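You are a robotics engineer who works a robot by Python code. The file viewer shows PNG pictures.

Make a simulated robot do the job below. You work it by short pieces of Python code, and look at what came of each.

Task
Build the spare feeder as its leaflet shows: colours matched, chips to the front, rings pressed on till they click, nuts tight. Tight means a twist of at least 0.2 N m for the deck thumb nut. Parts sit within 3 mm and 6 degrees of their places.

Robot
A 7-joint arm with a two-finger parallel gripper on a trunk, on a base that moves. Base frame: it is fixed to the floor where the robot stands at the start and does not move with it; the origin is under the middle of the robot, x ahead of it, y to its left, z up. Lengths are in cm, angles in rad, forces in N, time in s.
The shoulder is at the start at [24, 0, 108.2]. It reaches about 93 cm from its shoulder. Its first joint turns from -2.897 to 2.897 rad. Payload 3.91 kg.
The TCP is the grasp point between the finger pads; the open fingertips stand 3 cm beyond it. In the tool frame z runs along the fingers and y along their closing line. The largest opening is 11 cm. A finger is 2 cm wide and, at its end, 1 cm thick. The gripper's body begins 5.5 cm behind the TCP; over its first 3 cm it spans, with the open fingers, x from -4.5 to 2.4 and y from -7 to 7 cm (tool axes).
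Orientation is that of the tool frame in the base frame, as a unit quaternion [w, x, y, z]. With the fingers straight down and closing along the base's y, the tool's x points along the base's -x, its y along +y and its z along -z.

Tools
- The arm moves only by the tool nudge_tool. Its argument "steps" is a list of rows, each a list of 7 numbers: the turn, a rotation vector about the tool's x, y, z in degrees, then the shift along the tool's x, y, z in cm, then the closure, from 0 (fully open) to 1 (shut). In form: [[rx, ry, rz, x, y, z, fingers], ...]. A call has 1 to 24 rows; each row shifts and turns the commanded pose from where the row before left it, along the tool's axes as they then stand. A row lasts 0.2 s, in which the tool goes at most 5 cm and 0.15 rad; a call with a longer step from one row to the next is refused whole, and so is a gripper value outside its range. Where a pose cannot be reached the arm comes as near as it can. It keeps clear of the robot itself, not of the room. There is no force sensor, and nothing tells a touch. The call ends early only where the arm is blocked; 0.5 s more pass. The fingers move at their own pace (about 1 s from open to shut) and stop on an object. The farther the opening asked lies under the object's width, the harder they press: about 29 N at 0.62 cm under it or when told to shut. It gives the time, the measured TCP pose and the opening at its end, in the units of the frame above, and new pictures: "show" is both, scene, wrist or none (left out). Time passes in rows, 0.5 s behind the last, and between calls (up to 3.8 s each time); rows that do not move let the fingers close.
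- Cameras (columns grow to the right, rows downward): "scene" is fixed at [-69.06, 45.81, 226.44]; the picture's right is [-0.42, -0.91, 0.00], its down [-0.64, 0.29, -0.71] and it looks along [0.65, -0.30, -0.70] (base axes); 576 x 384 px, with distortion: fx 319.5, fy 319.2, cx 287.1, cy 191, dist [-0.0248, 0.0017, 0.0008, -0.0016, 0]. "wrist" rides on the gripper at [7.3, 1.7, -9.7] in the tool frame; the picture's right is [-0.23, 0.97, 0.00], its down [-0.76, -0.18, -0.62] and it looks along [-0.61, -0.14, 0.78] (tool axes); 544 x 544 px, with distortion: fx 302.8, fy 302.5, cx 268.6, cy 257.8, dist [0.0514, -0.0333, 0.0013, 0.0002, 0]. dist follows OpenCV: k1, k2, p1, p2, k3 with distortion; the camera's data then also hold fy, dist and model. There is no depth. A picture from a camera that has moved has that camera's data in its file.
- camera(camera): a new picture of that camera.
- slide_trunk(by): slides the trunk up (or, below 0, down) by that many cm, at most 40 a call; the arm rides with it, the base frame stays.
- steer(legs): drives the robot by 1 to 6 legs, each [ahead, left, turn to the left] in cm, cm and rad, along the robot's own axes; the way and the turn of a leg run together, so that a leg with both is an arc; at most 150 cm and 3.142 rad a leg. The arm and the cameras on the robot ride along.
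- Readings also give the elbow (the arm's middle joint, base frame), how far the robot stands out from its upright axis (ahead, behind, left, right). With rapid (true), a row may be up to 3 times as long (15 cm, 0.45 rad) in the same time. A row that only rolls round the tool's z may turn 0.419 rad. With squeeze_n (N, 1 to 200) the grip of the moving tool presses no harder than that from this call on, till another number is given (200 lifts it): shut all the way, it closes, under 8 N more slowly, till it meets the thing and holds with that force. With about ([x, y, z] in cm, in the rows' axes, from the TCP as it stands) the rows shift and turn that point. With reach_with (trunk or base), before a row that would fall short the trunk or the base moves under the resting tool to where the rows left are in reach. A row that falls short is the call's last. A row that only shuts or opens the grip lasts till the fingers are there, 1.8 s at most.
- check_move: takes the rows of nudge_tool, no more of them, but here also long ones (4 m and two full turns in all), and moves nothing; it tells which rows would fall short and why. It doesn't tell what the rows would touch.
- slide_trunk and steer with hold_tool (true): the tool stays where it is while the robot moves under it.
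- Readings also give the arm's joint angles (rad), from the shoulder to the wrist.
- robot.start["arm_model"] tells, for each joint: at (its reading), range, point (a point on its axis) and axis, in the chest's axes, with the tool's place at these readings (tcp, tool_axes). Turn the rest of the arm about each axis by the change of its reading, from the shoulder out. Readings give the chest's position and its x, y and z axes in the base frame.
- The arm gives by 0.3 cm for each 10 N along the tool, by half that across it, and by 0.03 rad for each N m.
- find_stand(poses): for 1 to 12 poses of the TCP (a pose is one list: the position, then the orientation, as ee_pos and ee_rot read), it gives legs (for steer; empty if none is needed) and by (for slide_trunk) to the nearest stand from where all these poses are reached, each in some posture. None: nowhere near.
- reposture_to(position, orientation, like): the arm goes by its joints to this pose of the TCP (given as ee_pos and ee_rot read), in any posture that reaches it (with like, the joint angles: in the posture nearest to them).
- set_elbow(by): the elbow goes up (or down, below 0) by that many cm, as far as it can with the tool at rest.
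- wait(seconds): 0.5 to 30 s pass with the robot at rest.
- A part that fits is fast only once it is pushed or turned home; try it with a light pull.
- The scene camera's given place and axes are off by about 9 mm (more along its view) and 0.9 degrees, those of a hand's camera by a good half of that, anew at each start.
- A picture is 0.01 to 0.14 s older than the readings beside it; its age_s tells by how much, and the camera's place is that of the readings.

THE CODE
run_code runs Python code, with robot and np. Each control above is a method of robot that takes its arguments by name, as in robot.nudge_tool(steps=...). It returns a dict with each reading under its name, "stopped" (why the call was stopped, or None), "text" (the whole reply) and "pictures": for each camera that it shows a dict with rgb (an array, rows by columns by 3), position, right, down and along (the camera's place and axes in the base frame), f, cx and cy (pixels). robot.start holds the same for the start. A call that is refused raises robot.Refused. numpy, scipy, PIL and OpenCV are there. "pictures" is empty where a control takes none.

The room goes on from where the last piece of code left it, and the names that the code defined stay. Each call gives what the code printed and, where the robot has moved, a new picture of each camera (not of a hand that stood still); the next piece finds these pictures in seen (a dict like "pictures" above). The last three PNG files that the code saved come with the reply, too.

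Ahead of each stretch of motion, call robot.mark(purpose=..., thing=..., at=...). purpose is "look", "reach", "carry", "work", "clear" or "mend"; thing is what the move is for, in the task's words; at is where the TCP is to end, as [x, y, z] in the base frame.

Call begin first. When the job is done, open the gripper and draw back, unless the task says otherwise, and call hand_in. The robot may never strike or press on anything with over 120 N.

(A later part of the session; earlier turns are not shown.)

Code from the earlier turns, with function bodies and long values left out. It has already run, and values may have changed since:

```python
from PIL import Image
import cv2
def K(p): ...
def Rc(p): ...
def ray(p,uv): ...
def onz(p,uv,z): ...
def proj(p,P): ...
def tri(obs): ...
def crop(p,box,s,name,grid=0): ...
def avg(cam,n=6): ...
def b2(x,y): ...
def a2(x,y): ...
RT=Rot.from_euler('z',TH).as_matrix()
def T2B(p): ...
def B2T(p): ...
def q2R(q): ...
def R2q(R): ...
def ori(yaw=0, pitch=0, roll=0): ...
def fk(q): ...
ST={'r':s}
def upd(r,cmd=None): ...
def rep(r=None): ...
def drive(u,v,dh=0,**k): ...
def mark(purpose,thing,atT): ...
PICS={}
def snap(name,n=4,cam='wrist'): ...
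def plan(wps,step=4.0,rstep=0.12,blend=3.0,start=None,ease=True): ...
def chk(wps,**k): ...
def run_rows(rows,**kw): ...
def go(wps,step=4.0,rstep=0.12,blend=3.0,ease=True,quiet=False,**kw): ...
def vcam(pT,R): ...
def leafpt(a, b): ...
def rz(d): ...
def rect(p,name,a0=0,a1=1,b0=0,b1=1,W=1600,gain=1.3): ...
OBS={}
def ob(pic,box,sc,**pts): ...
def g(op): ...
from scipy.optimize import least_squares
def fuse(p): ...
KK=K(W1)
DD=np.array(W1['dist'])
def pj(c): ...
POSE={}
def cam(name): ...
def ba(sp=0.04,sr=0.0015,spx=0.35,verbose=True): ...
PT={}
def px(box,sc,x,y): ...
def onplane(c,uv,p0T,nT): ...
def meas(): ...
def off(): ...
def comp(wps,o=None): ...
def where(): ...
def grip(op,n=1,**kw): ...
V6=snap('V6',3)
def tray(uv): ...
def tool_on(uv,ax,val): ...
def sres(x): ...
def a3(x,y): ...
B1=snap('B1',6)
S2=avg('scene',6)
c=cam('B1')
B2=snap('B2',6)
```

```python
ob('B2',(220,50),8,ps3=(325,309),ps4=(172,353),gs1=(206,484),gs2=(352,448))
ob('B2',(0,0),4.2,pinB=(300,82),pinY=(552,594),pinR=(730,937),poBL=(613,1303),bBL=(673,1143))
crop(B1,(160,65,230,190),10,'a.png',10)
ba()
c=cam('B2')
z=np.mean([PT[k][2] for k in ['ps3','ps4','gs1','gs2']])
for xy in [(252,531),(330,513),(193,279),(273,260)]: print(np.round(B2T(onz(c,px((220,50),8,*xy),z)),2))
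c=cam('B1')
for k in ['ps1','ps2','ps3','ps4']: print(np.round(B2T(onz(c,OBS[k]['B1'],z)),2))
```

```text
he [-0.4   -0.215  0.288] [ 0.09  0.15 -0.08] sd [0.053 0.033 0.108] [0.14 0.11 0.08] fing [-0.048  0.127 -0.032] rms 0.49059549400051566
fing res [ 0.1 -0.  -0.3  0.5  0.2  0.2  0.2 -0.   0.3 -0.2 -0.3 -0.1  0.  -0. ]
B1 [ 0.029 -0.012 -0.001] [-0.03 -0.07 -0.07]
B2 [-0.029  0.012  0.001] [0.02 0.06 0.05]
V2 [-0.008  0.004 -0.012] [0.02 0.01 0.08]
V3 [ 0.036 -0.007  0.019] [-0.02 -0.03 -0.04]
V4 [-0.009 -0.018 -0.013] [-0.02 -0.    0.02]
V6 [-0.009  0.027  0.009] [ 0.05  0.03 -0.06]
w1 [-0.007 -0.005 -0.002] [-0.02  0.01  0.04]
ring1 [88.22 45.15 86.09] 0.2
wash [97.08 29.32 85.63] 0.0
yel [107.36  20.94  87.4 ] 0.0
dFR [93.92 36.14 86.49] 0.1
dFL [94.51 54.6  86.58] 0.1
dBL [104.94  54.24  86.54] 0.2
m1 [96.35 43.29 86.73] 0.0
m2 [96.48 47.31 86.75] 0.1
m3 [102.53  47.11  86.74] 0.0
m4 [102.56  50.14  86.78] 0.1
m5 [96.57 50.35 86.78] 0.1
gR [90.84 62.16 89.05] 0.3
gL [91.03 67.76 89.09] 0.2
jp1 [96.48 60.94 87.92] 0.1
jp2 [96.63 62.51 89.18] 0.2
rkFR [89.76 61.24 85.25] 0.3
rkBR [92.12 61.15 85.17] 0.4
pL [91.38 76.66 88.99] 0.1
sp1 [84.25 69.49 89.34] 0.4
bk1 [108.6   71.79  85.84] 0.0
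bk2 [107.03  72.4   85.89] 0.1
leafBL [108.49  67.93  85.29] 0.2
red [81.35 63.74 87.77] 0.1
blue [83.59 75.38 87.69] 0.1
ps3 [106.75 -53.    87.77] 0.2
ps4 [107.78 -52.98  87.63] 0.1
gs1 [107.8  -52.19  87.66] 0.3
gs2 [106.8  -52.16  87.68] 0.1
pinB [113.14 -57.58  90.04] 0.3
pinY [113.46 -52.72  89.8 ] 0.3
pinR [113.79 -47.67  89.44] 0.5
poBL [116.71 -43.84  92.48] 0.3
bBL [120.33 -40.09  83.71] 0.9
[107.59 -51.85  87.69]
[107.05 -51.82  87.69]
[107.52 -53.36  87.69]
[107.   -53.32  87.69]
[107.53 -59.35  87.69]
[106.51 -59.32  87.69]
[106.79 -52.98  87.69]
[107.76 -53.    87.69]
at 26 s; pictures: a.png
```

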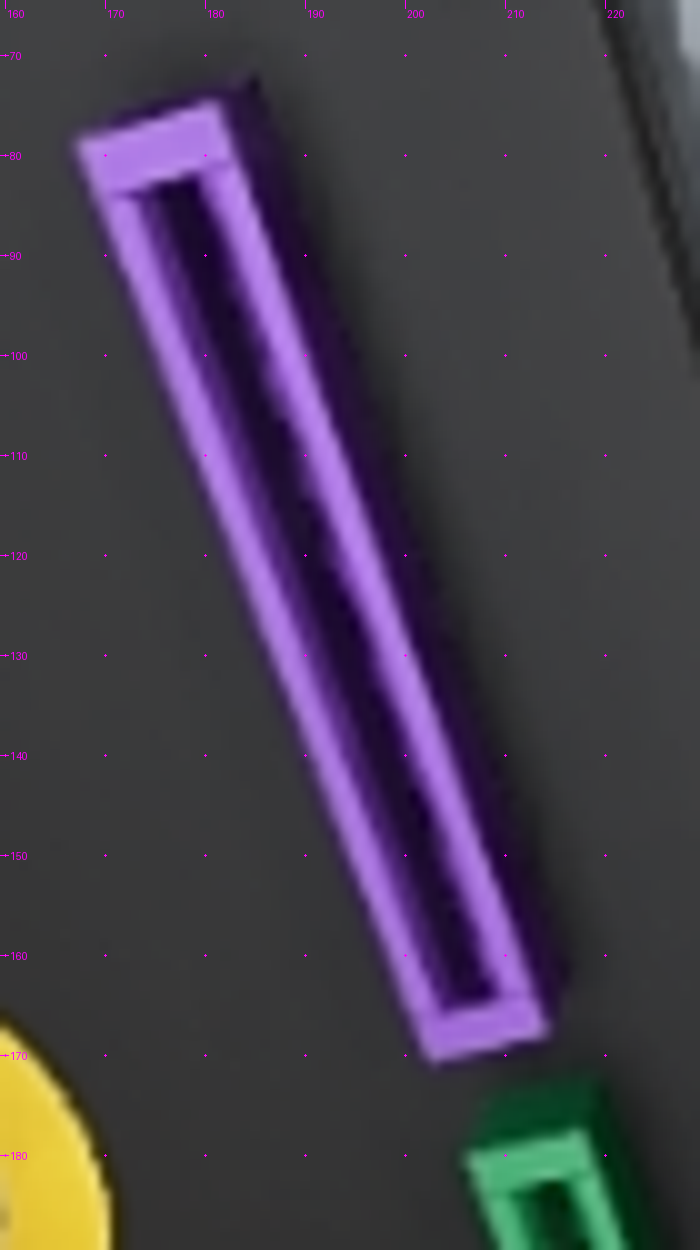

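```python
from scipy.ndimage import map_coordinates, gaussian_filter
from PIL import ImageDraw
def back(c,uvs,z):
    n=cv2.undistortPointsIter(np.array(uvs,float).reshape(-1,1,2),KK,DD,None,None,(3,50,1e-9))[:,0]
    d=np.c_[n,np.ones(len(n))]@Rc(c).T; o=c['position']; return (o+d*((z-o[2])/d[:,2])[:,None])@RT
def projT(c,P): return proj(c,np.atleast_2d(P)@RT.T)
DRAW=[]
def circ(c,ctr,rad,rng=2.5,arc=None,fixr=False,it=3,chan=None,sign=0,draw=True):
    """fit a level circle (table frame) to image edges"""
    ctr=np.array(ctr,float); img=gaussian_filter(c['rgb'].astype(float),(0.5,0.5,0))
    if chan is not None: img=(img@np.array(chan,float))[...,None]
    th=np.radians(np.linspace(*(arc or (0,357)),120))
    for k in range(it):
        U=np.c_[np.cos(th),np.sin(th),0*th]; a=projT(c,ctr+rad*U); t=projT(c,ctr+rad*np.c_[np.cos(th+.01),np.sin(th+.01),0*th])-a
        nr=np.c_[t[:,1],-t[:,0]];nr/=np.linalg.norm(nr,axis=1)[:,None]
        nr*=np.sign(np.sum(nr*(projT(c,ctr+rad*1.05*U)-a),1))[:,None]
        rr=max(rng*(0.6**k),1.2); ss=np.arange(-rr-.5,rr+.51,.1); S=a[:,None]+nr[:,None]*ss[None,:,None]
        v=np.stack([map_coordinates(img[...,j],[S[...,1],S[...,0]],order=3,mode='nearest') for j in range(img.shape[2])],-1)
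        dv=v[:,10:]-v[:,:-10]; gr=np.linalg.norm(dv,axis=-1) if not sign else np.maximum(sign*dv.sum(-1),0)
        j=gr.argmax(1); w=gr.max(1); ok=(j>0)&(j<gr.shape[1]-1)&(w>0.2*np.median(w))&(a.min(1)>1.5)&(a.max(1)<542)
        E=(a+nr*ss[5:-5][j][:,None])[ok]; Q=back(c,E,ctr[2])[:,:2]
        so=least_squares(lambda x:(np.linalg.norm(Q-x[:2],axis=1)-(rad if fixr else x[2]))/0.015,np.r_[ctr[:2],rad],loss='cauchy')
        ctr[:2]=so.x[:2]; rad=rad if fixr else so.x[2]
    if draw: DRAW.append((E,projT(c,ctr+rad*U)))
    return ctr,rad,(int((np.abs(so.fun)<2).sum()),round(float(np.median(np.abs(so.fun)))*.015,3))
def show(c,box,sc,name,pts=None,gain=1):
    crop(c['rgb']*gain,box,sc,name,10); im=Image.open(name); d=ImageDraw.Draw(im)
    f=lambda p:((p[0]-box[0]+.5)*sc,(p[1]-box[1]+.5)*sc)
    for E,C in DRAW:
        for p in C[::2]: x,y=f(p); d.ellipse([x-.7,y-.7,x+.7,y+.7],fill=(0,255,255))
    for p in (pts if pts is not None else []):
        x,y=f(p); d.line([x-5,y,x+5,y],fill=(255,255,0)); d.line([x,y-5,x,y+5],fill=(255,255,0))
    im.save(name); DRAW.clear()
def cob(pic,key,uv,z,rad,**k):
    c=cam(pic); ctr,r_,q=circ(c,back(c,[uv],z)[0],rad,**k); OBS.setdefault(key,{})[pic]=tuple(projT(c,ctr)[0]); print(pic,key,np.round(ctr,2),round(r_,3),q); return ctr,r_
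for pic,d in [('B1',dict(prB=(114,124),prY=(145,183),prR=(169,229))),('B2',dict(prY=(153,120),prR=(186,194)))]:
    for k,uv in d.items(): cob(pic,k,uv,86.2,2.0,rng=5)
    for k in ['pinB','pinY','pinR']: cob(pic,k,OBS[k][pic],89.9,0.27,rng=2,sign=-1)
    dd=dict(capG=(373.5,154),capB=(374.5,206),capR=(374,243.5),capP=(373.5,277.5)) if pic=='B1' else dict(capG=(514,61),capB=(492,151),capR=(475,217),capP=(465,268))
    for k,uv in dd.items():
        if k in('capG','capB'): cob(pic,k,uv,88.5,0.65,rng=3)
    show(cam(pic),(50,0,544,290),3,'a.png' if pic=='B1' else 'b.png')
del OBS['bBL']
ba(verbose=False)
for k in ['prY','prR','pinB','pinY','pinR','capG','capB','ps3','ps4','gs1','gs2','poBL']: print(k,np.round(PT[k],2),[np.round(projT(cam(n),PT[k])[0]-uv,1) for n,uv in OBS[k].items()])
for n in ['B1','B2']: print(np.round(POSE[n][0]-fuse(PICS[n])[0],3))
```

```text
B1 prB [113.28 -57.52  86.2 ] 2.122 (110, 0.007)
B1 prY [113.45 -52.67  86.2 ] 2.125 (106, 0.008)
B1 prR [113.62 -47.83  86.2 ] 2.124 (106, 0.009)
B1 pinB [113.29 -57.53  89.9 ] 0.375 (96, 0.012)
B1 pinY [113.35 -52.75  89.9 ] 0.295 (47, 0.01)
B1 pinR [113.53 -48.02  89.9 ] 0.228 (63, 0.001)
B1 capG [ 94.92 -51.1   88.5 ] 0.685 (103, 0.01)
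B1 capB [ 95.07 -46.67  88.5 ] 0.693 (99, 0.009)
B2 prY [113.39 -52.73  86.2 ] 2.125 (111, 0.006)
B2 prR [113.57 -47.88  86.2 ] 2.128 (105, 0.006)
B2 pinB [113.18 -57.61  89.9 ] 0.31 (113, 0.008)
B2 pinY [113.37 -52.77  89.9 ] 0.32 (103, 0.007)
B2 pinR [113.54 -47.94  89.9 ] 0.307 (74, 0.007)
B2 capG [ 95.01 -51.1   88.5 ] 0.679 (116, 0.007)
B2 capB [ 95.16 -46.68  88.5 ] 0.683 (114, 0.006)
he [-0.408 -0.217  0.287] [ 0.11  0.15 -0.07] sd [0.052 0.033 0.108] [0.14 0.11 0.08] fing [-0.049  0.126 -0.032] rms 0.41653577523737345
prY [113.24 -52.8   86.58] [array([-0.1, -0. ]), array([0.1, 0. ])]
prR [113.44 -48.    86.51] [array([-0.1, -0.1]), array([0.1, 0. ])]
pinB [113.02 -57.57  90.26] [array([ 0.6, -0.1]), array([-0.3,  0. ])]
pinY [113.33 -52.78  89.95] [array([-0.5, -0. ]), array([0.3, 0. ])]
pinR [113.8  -47.71  89.41] [array([0.2, 0.1]), array([-0.2, -0.1])]
capG [ 94.86 -51.02  88.28] [array([-0., -0.]), array([0., 0.])]
capB [ 95.   -46.51  88.23] [array([-0., -0.]), array([0., 0.])]
ps3 [106.75 -52.99  87.73] [array([0.2, 0.1]), array([-0.1, -0.1])]
ps4 [107.79 -52.97  87.59] [array([-0.1, -0.1]), array([0.1, 0. ])]
gs1 [107.81 -52.18  87.61] [array([-0.3, -0.2]), array([0.2, 0.1])]
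gs2 [106.8  -52.14  87.62] [array([-0.1, -0.1]), array([0.1, 0.1])]
poBL [117.86 -42.63  91.16] [array([0.1, 0.2]), array([-0.1, -0.2])]
[ 0.03  -0.021 -0.012]
[-0.03   0.021  0.012]
at 26 s; pictures: a.png, b.png
```

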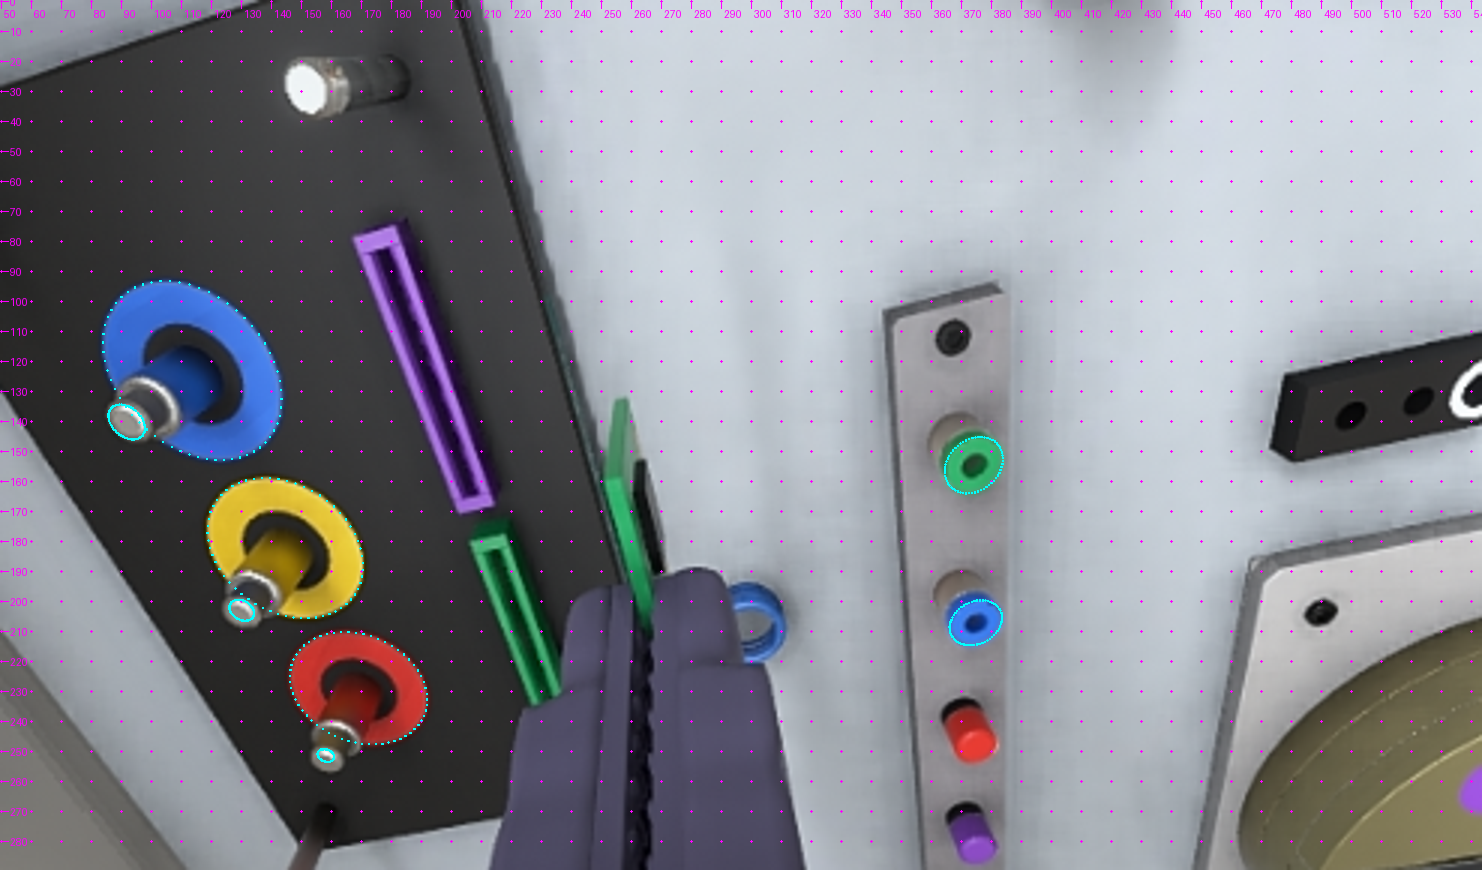

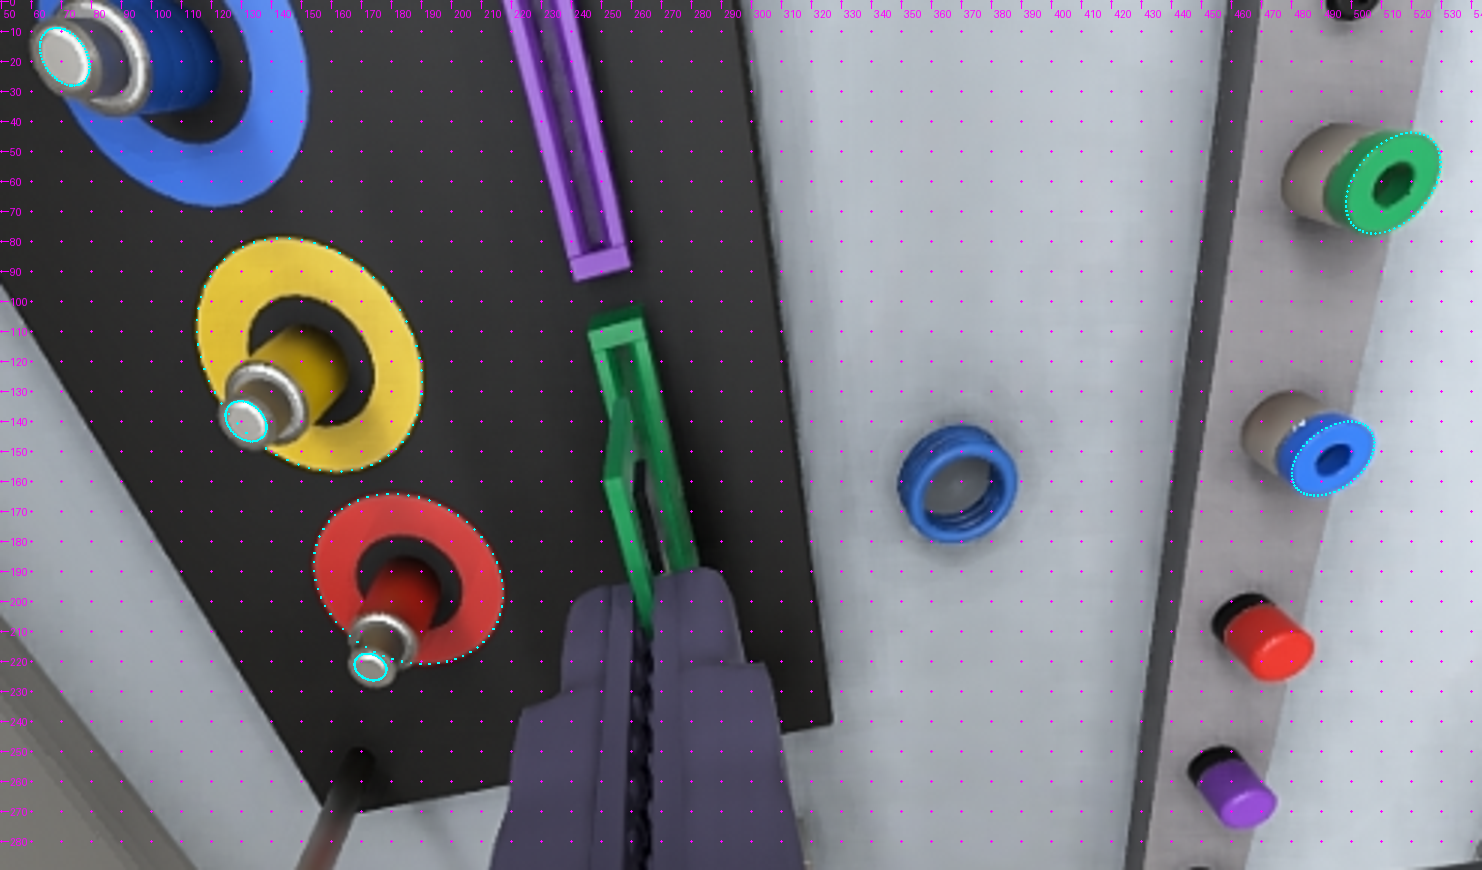

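```python
for k in ['pinB','pinY','pinR','poBL']: OBS[k+'_']=OBS.pop(k); OBS[k+'_']={'B2':OBS[k+'_']['B2']}
YB=-2.05; eu=np.array([np.cos(np.radians(YB)),np.sin(np.radians(YB)),0]); ev=np.array([-eu[1],eu[0],0])
c=cam('B1'); a=back(c,[px((160,65),10,160,187),px((160,65),10,470,1003)],87.6); print(a,np.linalg.norm(a[0]-a[1]))
c=cam('B2'); gi=back(c,[px((220,50),8,291,522)],87.6)[0]; print(gi)
gc=gi+ev*np.linalg.norm(a[0]-a[1])/2; print('slot centre',gc)
tgt=gc-ev*0.05
r=go(comp([([tgt[0],tgt[1],93.9],ori(90+YB),1)]),step=1.2)
e,R=where()
B3=snap('B3',6)
crop(B3,(225,90,295,200),10,'a.png',10)
```

```text
[[107.15185036 -58.96611689  87.6       ]
 [107.30145422 -53.31557104  87.6       ]] 5.652525958401772
[107.33108172 -51.8108611   87.6       ]
slot centre [107.43218172 -48.98640696  87.6       ]
t 26.3 tcpT [107.47 -49.01  93.85] ypr [ 8.795e+01 -1.000e-01 -6.000e-02] open 0.14 stop None
   q [-0.497, 1.812, 1.637, 1.639, 1.333, 1.491, 0.489] elbowT [ 88.5 -18.  116.5] baseT [ 32.6 -32. ] 0.006 chest z 108.15
   err T [ 0.05 -0.    0.02] rot [-0.16 -0.03  0.28]
   fused [107.5  -48.99  93.94] [ 8.797e+01  0.000e+00 -2.000e-02]
at 26 s; pictures: scene, wrist, a.png
```

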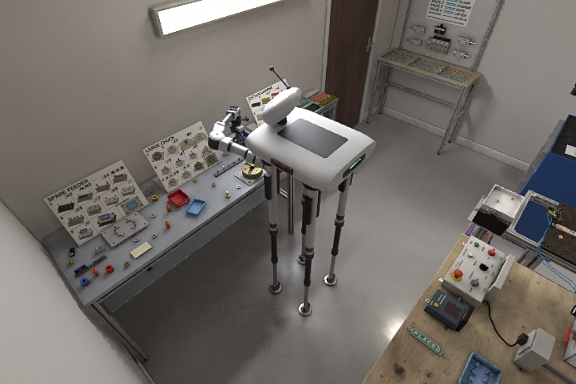

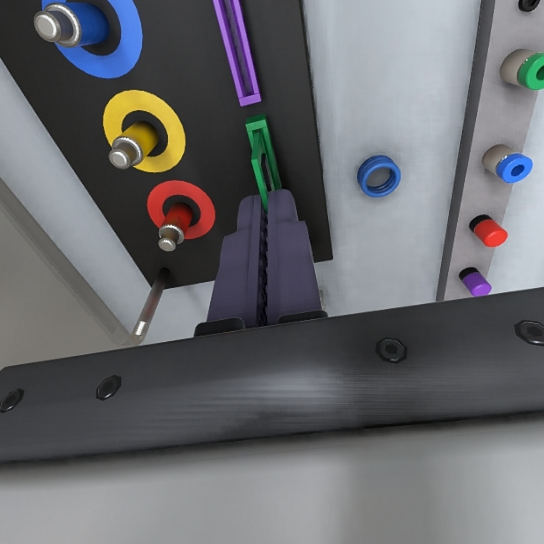

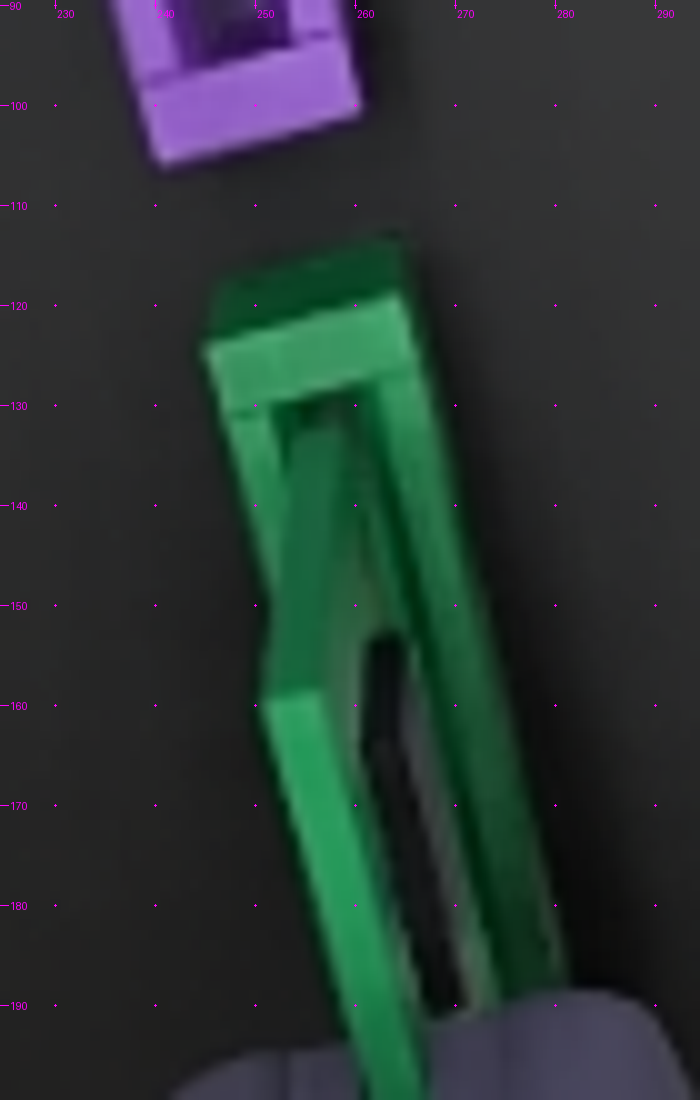

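```python
for z in (6.2,6.34,6.5): print(z,tool_on(px((225,90),10,323,392),2,z))
print(tool_on(px((225,90),10,316,427),0,2.75),tool_on(px((225,90),10,291,694),0,2.75))
ob('B3',(225,90),10,ps3=(365,114),ps4=(162,170),gs1=(203,343),gs2=(398,293))
for k in ['prY','prR']: cob('B3',k,projT(cam('B3'),PT[k])[0],86.3,2.11)
for k in ['capB']: cob('B3',k,projT(cam('B3'),PT[k])[0],88.3,.69)
DRAW.clear(); ba(verbose=False)
for k in ['prY','prR','capB','ps3','ps4','gs1','gs2']: print(k,np.round(PT[k],2),[np.round(projT(cam(n),PT[k])[0]-uv,1) for n,uv in OBS[k].items()])
print(B2T(POSE['B3'][0]))
# rack: card end versus slot end when seated
c=cam('V4'); print(back(c,[px((170,100),5,416,191)],86.62),PT['gR'])
c=cam('V6'); a=back(c,[px((200,100),4,476,344),px((200,100),4,502,543)],86.62); print(a,np.linalg.norm(a[0]-a[1]))
```

```text
6.2 [2.83882527 0.03474514 6.2       ]
6.34 [2.80231627 0.02107939 6.34      ]
6.5 [2.76059171e+00 5.46138375e-03 6.50000000e+00]
[ 2.75       -0.01651019  5.97049902] [ 2.75       -0.00539946  2.4291703 ]
B3 prY [113.46 -52.73  86.3 ] 2.126 (109, 0.005)
B3 prR [113.64 -47.87  86.3 ] 2.126 (105, 0.006)
B3 capB [ 95.07 -46.52  88.3 ] 0.692 (108, 0.006)
he [-0.4   -0.208  0.288] [ 0.08  0.13 -0.08] sd [0.052 0.033 0.108] [0.14 0.11 0.08] fing [-0.048  0.127 -0.031] rms 0.40841539438695634
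prY [113.3  -52.78  86.53] [array([-0.1, -0. ]), array([-0.1, -0. ]), array([0.1, 0. ])]
prR [113.5  -47.97  86.47] [array([-0.,  0.]), array([-0.,  0.]), array([ 0.1, -0. ])]
capB [ 95.04 -46.53  88.27] [array([-0.,  0.]), array([ 0.1, -0. ]), array([-0.1, -0. ])]
ps3 [106.79 -52.96  87.71] [array([0.3, 0.2]), array([-0.2,  0.1]), array([-0. , -0.3])]
ps4 [107.81 -52.96  87.6 ] [array([0., 0.]), array([0.3, 0.1]), array([-0.3, -0.1])]
gs1 [107.84 -52.17  87.59] [array([-0.3, -0.2]), array([0.1, 0. ]), array([0.1, 0.1])]
gs2 [106.85 -52.13  87.59] [array([-0.2, -0.2]), array([-0.2, -0.1]), array([0.3, 0.2])]
[107.46403669 -48.99599284  93.91046405]
[[90.96823909 62.02571639 86.62      ]] [90.84289078 62.15347084 89.05347837]
[[90.96946295 62.0768116  86.62      ]
 [91.24062547 67.80326865 86.62      ]] 5.732873579708164
at 26 s; pictures: none, as the robot has not moved
```

```python
mark('work','green card',[107.46,-49.0,92.4])
def rel(d,gr=None,step=1.0,**k):
    return go([(B2T(ST['p'])+np.array(d,float),ST['R'],ST['g'] if gr is None else gr)],step=step,**k)
r=rel([0,0,-1.9],step=0.4)
where()
B4=snap('B4',4)
crop(B4,(225,90,295,200),10,'a.png',10)
```

```text
t 27.7 tcpT [107.43 -48.96  92.6 ] ypr [87.86 -0.13 -0.22] open 0.14 stop None
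   q [-0.496, 1.792, 1.656, 1.644, 1.354, 1.468, 0.483] elbowT [ 89.  -18.2 115.8] baseT [ 32.6 -32. ] 0.006 chest z 108.21
   err T [0.01 0.05 0.67] rot [-0.2  -0.18  0.18]
   fused [107.38 -48.94  92.6 ] [ 8.795e+01 -8.000e-02 -1.700e-01]
at 28 s; pictures: scene, wrist, a.png
```

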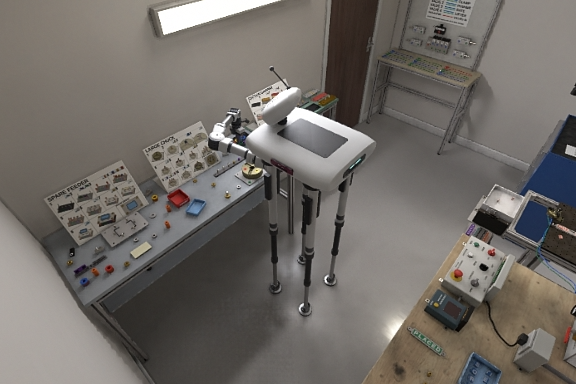

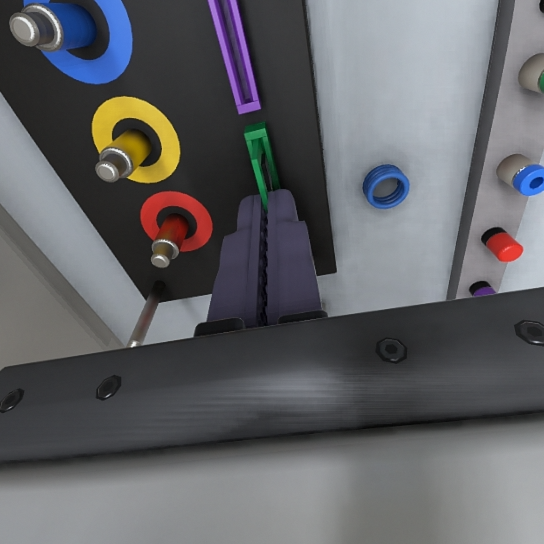

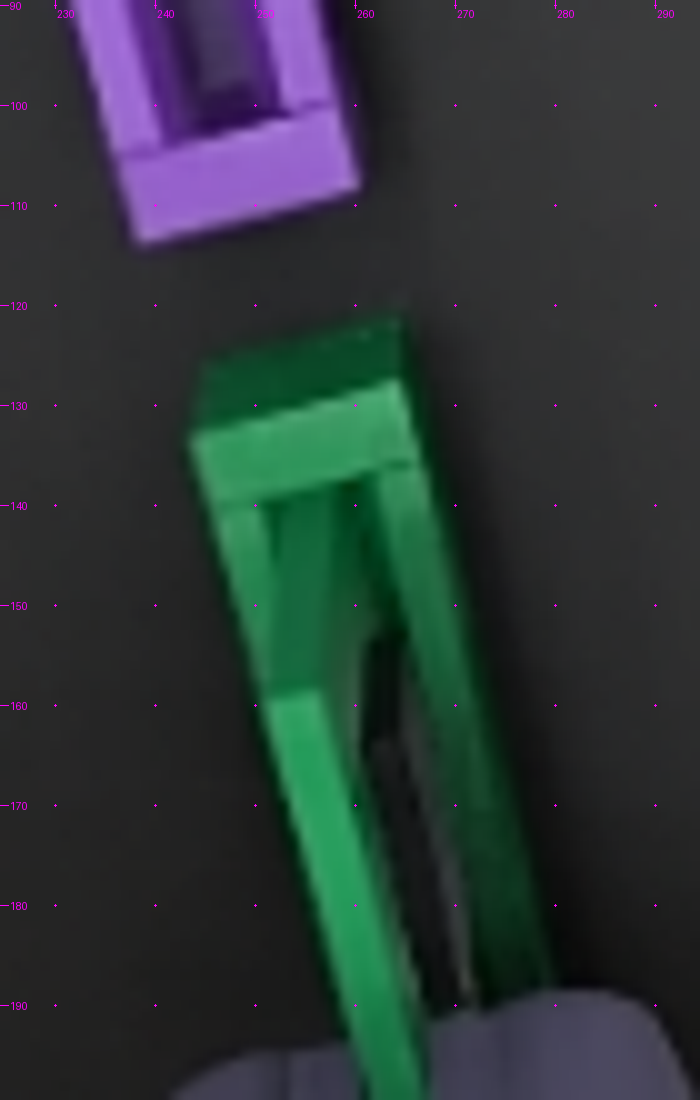

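```python
r=rel([0,0,-0.4],step=0.4); where()
B5=snap('B5',3)
r=rel([0,0,1.2],step=0.6); where()
B6=snap('B6',3)
im=np.concatenate([P['rgb'][90:200,225:295] for P in (B4,B5,B6)],1); crop(im,(0,0,210,110),7,'a.png')
```

```text
t 28.1 tcpT [107.43 -48.96  92.6 ] ypr [87.95 -0.13 -0.22] open 0.14 stop None
   q [-0.496, 1.792, 1.658, 1.644, 1.358, 1.466, 0.483] elbowT [ 89.  -18.2 115.8] baseT [ 32.6 -32. ] 0.006 chest z 108.22
   err T [0.01 0.05 1.07] rot [-0.2  -0.18  0.28]
   fused [107.47 -48.96  92.58] [87.96 -0.19 -0.2 ]
t 29.0 tcpT [107.45 -48.89  92.84] ypr [87.95 -0.    0.  ] open 0.14 stop None
   q [-0.496, 1.799, 1.653, 1.642, 1.347, 1.477, 0.485] elbowT [ 88.8 -17.9 116.2] baseT [ 32.6 -32. ] 0.006 chest z 108.14
   err T [0.03 0.12 0.11] rot [-0.06  0.03  0.28]
   fused [107.44 -48.96  92.85] [8.802e+01 5.000e-02 2.000e-02]
at 29 s; pictures: scene, wrist, a.png
```

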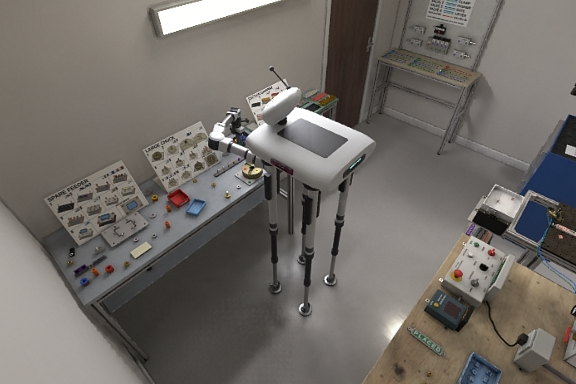

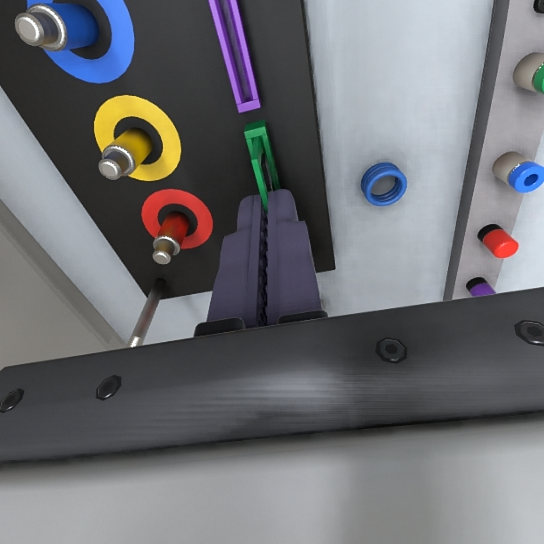

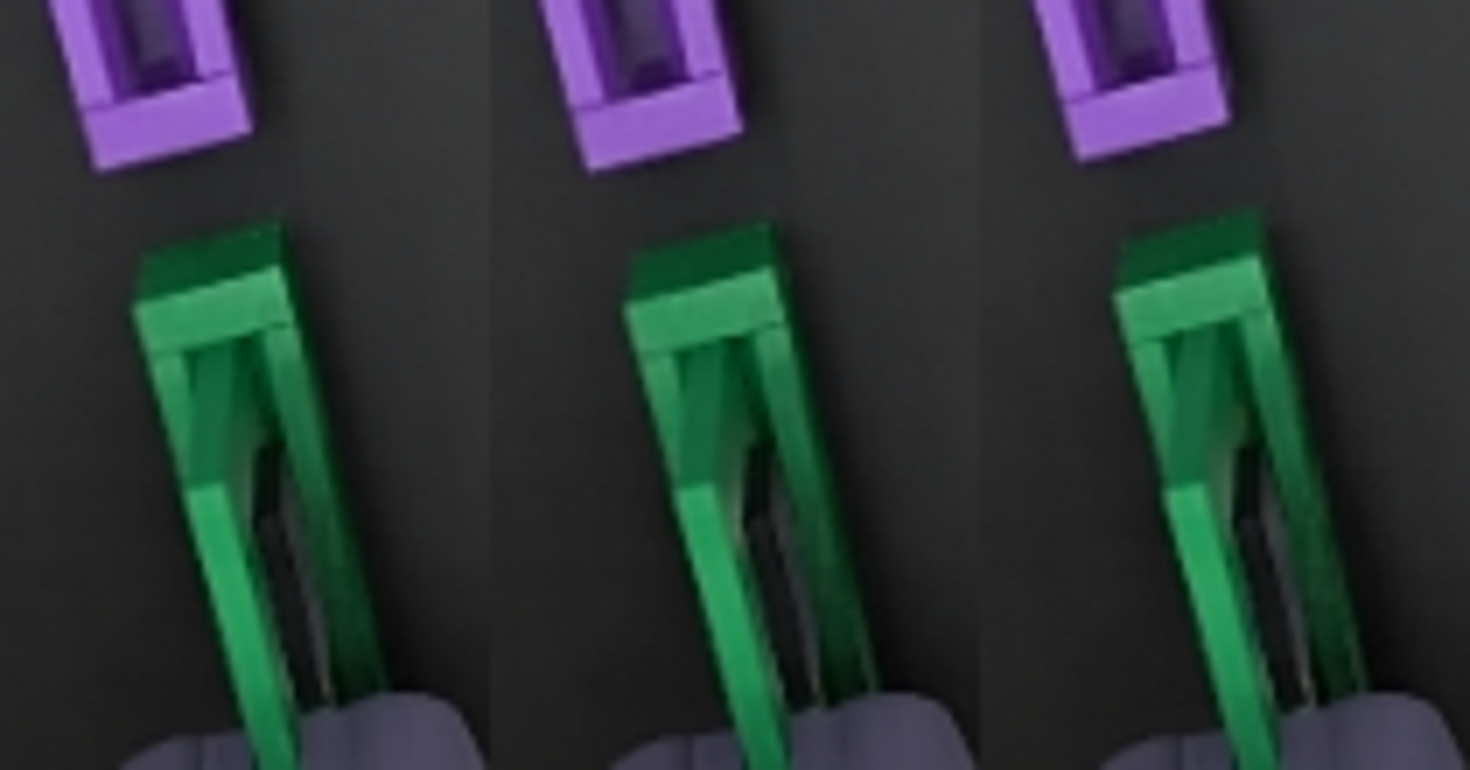

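```python
ob('B4',(225,90),10,ps3=(362,186),ps4=(137,249),gs1=(189,434),gs2=(399,378))
ob('B4',(0,0),1)
for k in ['prY','prR']: cob('B4',k,projT(cam('B4'),PT[k])[0],86.3,2.11)
DRAW.clear(); ba(verbose=False)
c=cam('B4'); print(B2T(c['fe']))
for k in ['prY','prR','ps3','ps4','gs1','gs2']: print(k,np.round(PT[k],2))
zt=87.6
top=back(c,[px((225,90),10,294,405)],zt)[0]; print('outer wall foot',onplane(c,px((225,90),10,301,339),top,ev))
top=back(c,[px((225,90),10,230,131)],zt)[0]; print('inner wall foot',onplane(c,px((225,90),10,228,92),top,ev))
crop(B4['rgb']*1.5,(215,60,285,150),14,'a.png',10)
crop(V6['rgb']*1.5,(295,160,345,270),10,'b.png',10)
```

```text
B4 prY [113.37 -52.65  86.3 ] 2.132 (110, 0.005)
B4 prR [113.54 -47.77  86.3 ] 2.134 (105, 0.006)
he [-0.387 -0.212  0.289] [ 0.04  0.15 -0.09] sd [0.051 0.033 0.108] [0.13 0.11 0.08] fing [-0.048  0.128 -0.032] rms 0.4245293010834197
[107.42602789 -48.9901088   92.58003635]
prY [113.24 -52.77  86.63]
prR [113.41 -48.01  86.63]
ps3 [106.76 -52.95  87.78]
ps4 [107.78 -52.95  87.66]
gs1 [107.81 -52.16  87.67]
gs2 [106.82 -52.12  87.64]
outer wall foot [107.3288664  -52.12951351  86.51474909]
inner wall foot [107.31909113 -53.27380881  86.75449114]
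at 29 s; pictures: a.png, b.png
```

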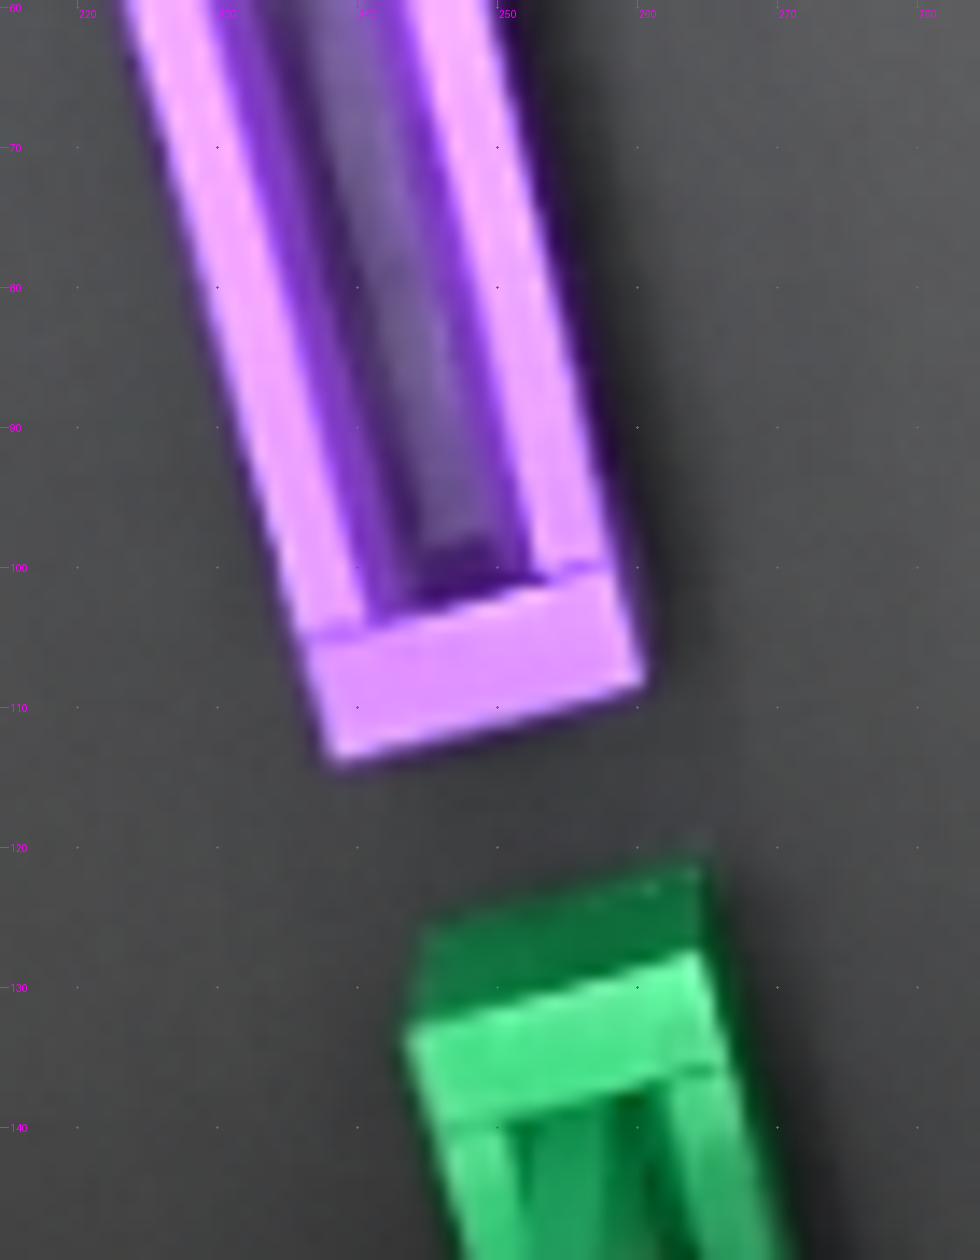

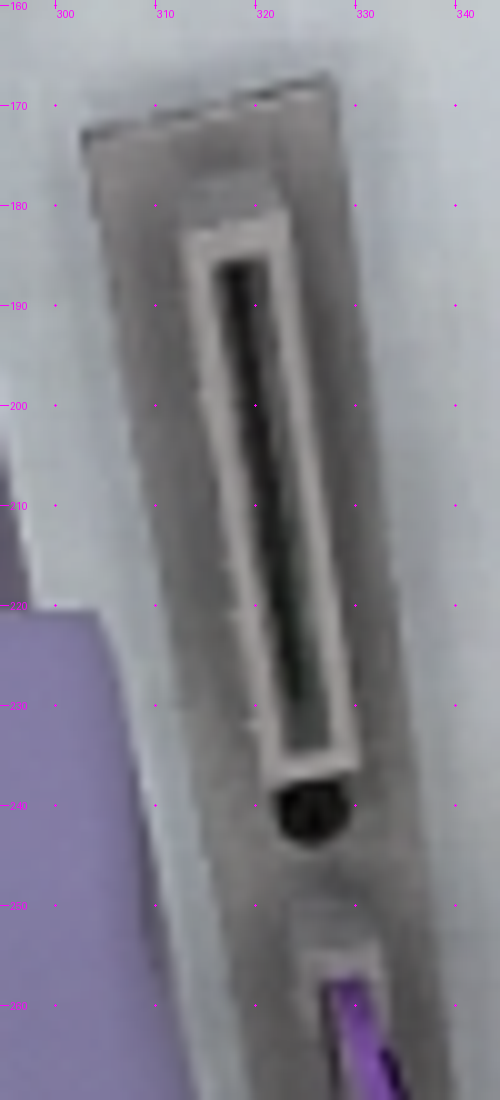

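```python
mark('work','green card',[107.45,-49.0,92.5])
r=rel([0,0,-0.5],step=0.5); where()
mark('clear','green card',[107.45,-49.0,99])
grip(2.5)
p=B2T(ST['p'])
r=go([(p+[0,0,6.5],ST['R'],g(2.5))],step=3.5)
B7=snap('B7',4)
crop(B7,(0,0,400,330),3.5,'a.png',10)
```

```text
t 29.4 tcpT [107.53 -48.9   92.52] ypr [87.95 -0.    0.  ] open 0.14 stop None
   q [-0.496, 1.794, 1.656, 1.644, 1.353, 1.471, 0.483] elbowT [ 89.  -17.9 115.6] baseT [ 32.6 -32. ] 0.006 chest z 108.17
   err T [0.11 0.12 0.29] rot [-0.06  0.03  0.28]
   fused [107.49 -48.94  92.58] [ 8.797e+01 -4.000e-02  1.000e-02]
   grip 2.53 t 30.2
t 31.0 tcpT [107.33 -49.02  98.91] ypr [87.95 -0.13 -0.22] open 2.53 stop None
   q [-0.499, 1.871, 1.573, 1.607, 1.271, 1.555, 0.506] elbowT [ 88.1 -18.3 119. ] baseT [ 32.6 -32. ] 0.006 chest z 108.15
   err T [-0.09 -0.01  0.18] rot [-0.2  -0.18  0.28]
at 31 s; pictures: scene, wrist, a.png
```

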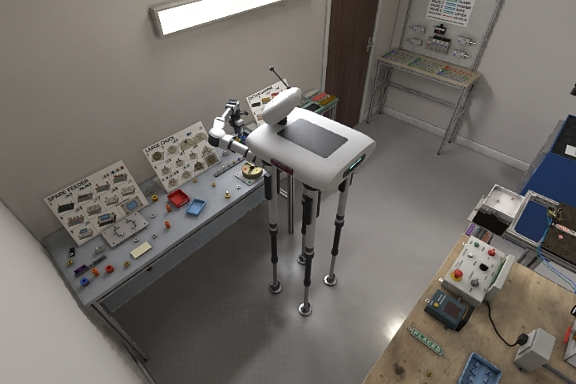

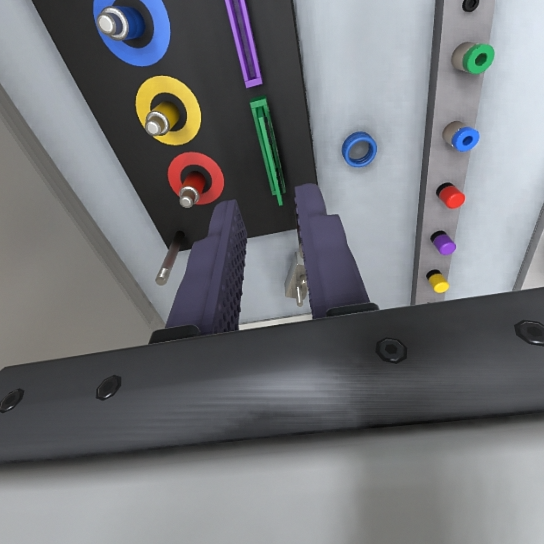

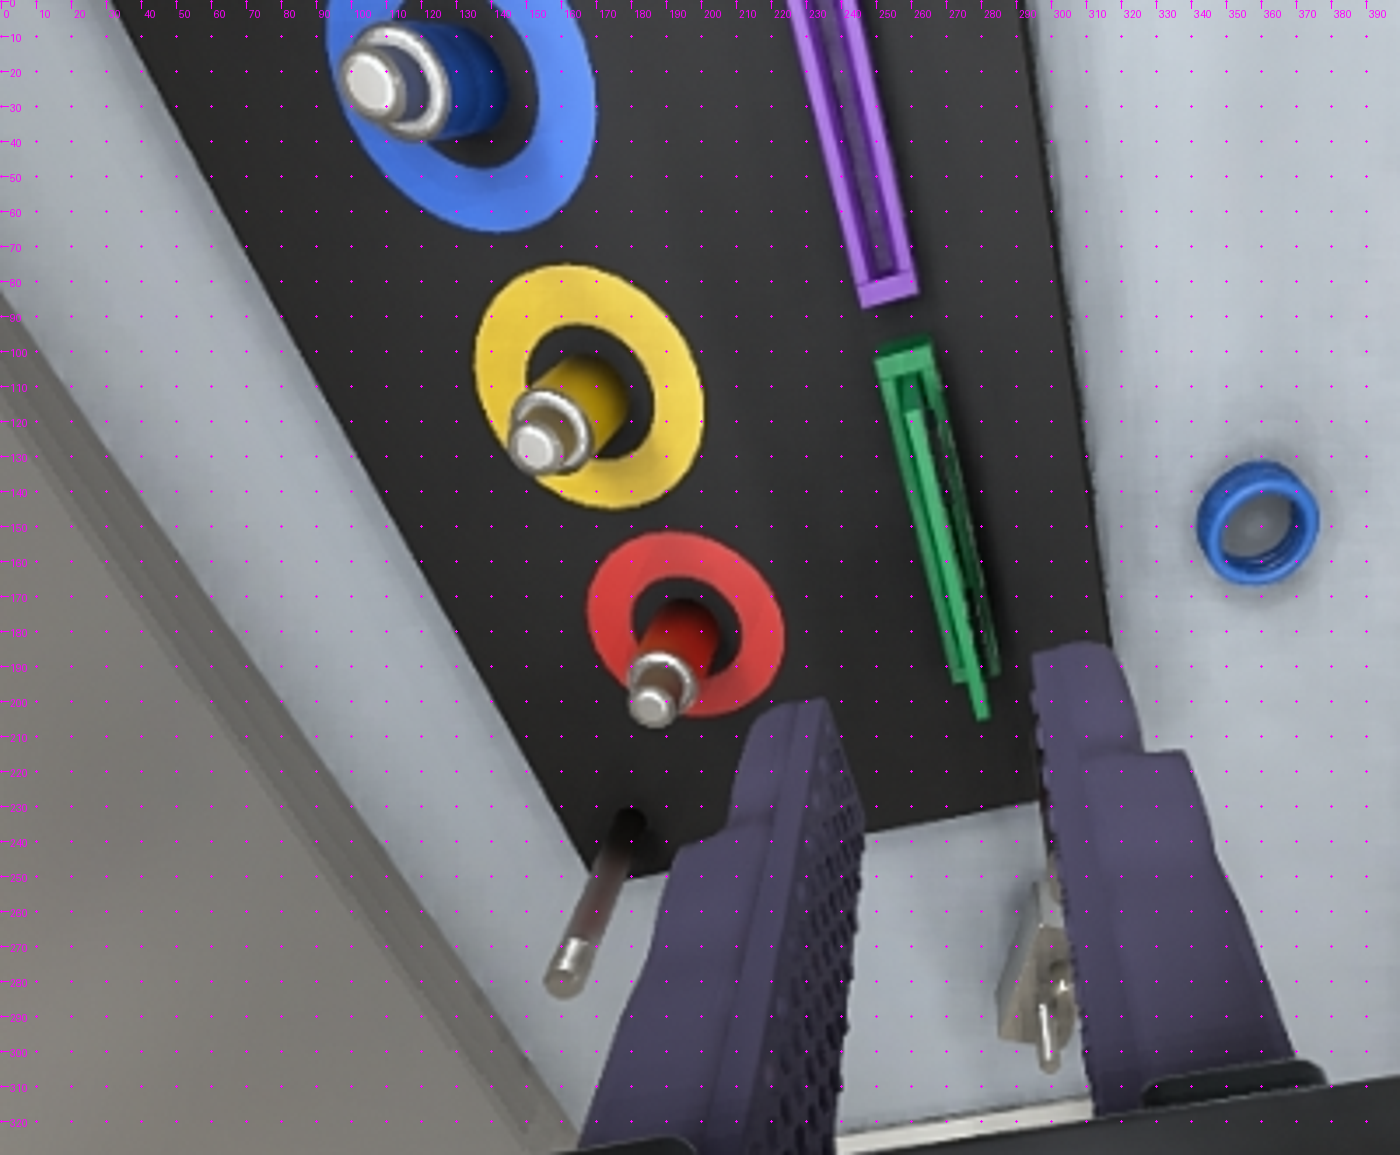

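```python
for k in ['prY','prR']: cob('B7',k,projT(cam('B7'),PT[k])[0],86.5,2.11)
for k in ['capB','capG']: cob('B7',k,projT(cam('B7'),PT[k])[0],88.3,.69)
DRAW.clear()
print('table left edge',back(cam('V6'),[(486,285),(300,301)],85),back(cam('V2'),[(468,183),(531,0)],85))
c=cam('B7'); print('back edge',back(c,[(0,120),(150,326)],85),back(c,[(0,86),(165,326)],85))
mark('reach','purple card',[91.3,73.85,91.4])
R=ori(87.9)
w=[([103,-42,102],R,g(2.5)),([95,7,101],R,g(2.5))]
r=go(w,step=4.8,blend=6)
r=drive(29,33)
```

```text
B7 prY [113.26 -52.81  86.5 ] 2.094 (116, 0.006)
B7 prR [113.43 -48.03  86.5 ] 2.096 (109, 0.007)
B7 capB [ 95.01 -46.6   88.3 ] 0.687 (108, 0.008)
B7 capG [ 94.85 -51.07  88.3 ] 0.687 (103, 0.006)
table left edge [[73.10512949 81.72536666 85.        ]
 [96.01036099 78.59370132 85.        ]] [[103.96502625  80.80903197  85.        ]
 [ 86.6894662   81.08145263  85.        ]]
back edge [[125.62989411 -55.21207823  85.        ]
 [126.64676578 -31.73162996  85.        ]] [[123.96279019 -57.01538236  85.        ]
 [124.9506293  -31.25926205  85.        ]]
t 34.4 tcpT [ 95.11   7.04 101.06] ypr [ 8.795e+01 -2.500e-01 -3.000e-02] open 2.53 stop None
   q [-1.571, 1.758, 1.417, 1.539, 1.384, 1.728, 1.614] elbowT [ 59.8   3.6 115.6] baseT [ 32.6 -32. ] 0.006 chest z 108.15
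   err T [0.11 0.04 0.06] rot [-0.26 -0.02  0.05]
t 39.9 tcpT [ 91.55  71.78 101.2 ] ypr [ 8.779e+01 -9.000e-02 -6.000e-02] open 2.53 stop None
   q [-1.571, 1.758, 1.417, 1.541, 1.386, 1.726, 1.613] elbowT [ 56.4  68.4 115.5] baseT [28.4 33.3] 0.002 chest z 108.28
at 40 s; pictures: scene, wrist
```

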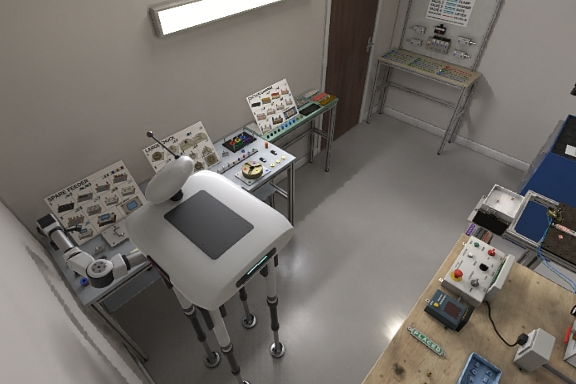

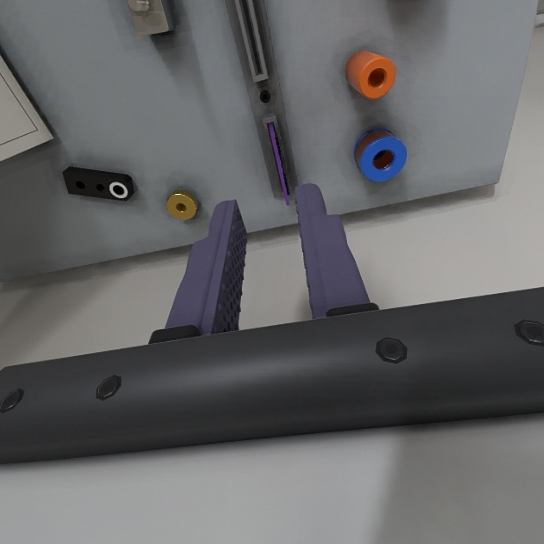

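```python
V8=snap('V8',5); c=cam('V8')
print(projT(c,[PT['pL'],PT['sp1'],PT['blue'],PT['bk1']]))
cob('V8','sp1',projT(c,PT['sp1'])[0],89.4,0.45)
cob('V8','blue',projT(c,PT['blue'])[0],87.7,0.72)
cob('V8','nutB',(181,207),85.9,0.35)
show(c,(150,40,420,230),5.5,'a.png')
print('wall',back(c,[(0,287),(300,216),(500,183)],85))
```

```text
[[287.26381541 204.95426551]
 [375.83926245  77.854908  ]
 [382.39439007 157.80563764]
 [ 80.04601897 185.20796223]]
V8 sp1 [84.25 69.46 89.4 ] 0.487 (88, 0.009)
V8 blue [83.58 75.49 87.7 ] 0.746 (95, 0.009)
V8 nutB [101.13  75.97  85.9 ] 0.442 (99, 0.012)
wall [[125.97865345  80.51754348  85.        ]
 [ 90.76175131  80.32332801  85.        ]
 [ 72.93911142  81.72642725  85.        ]]
at 40 s; pictures: a.png
```

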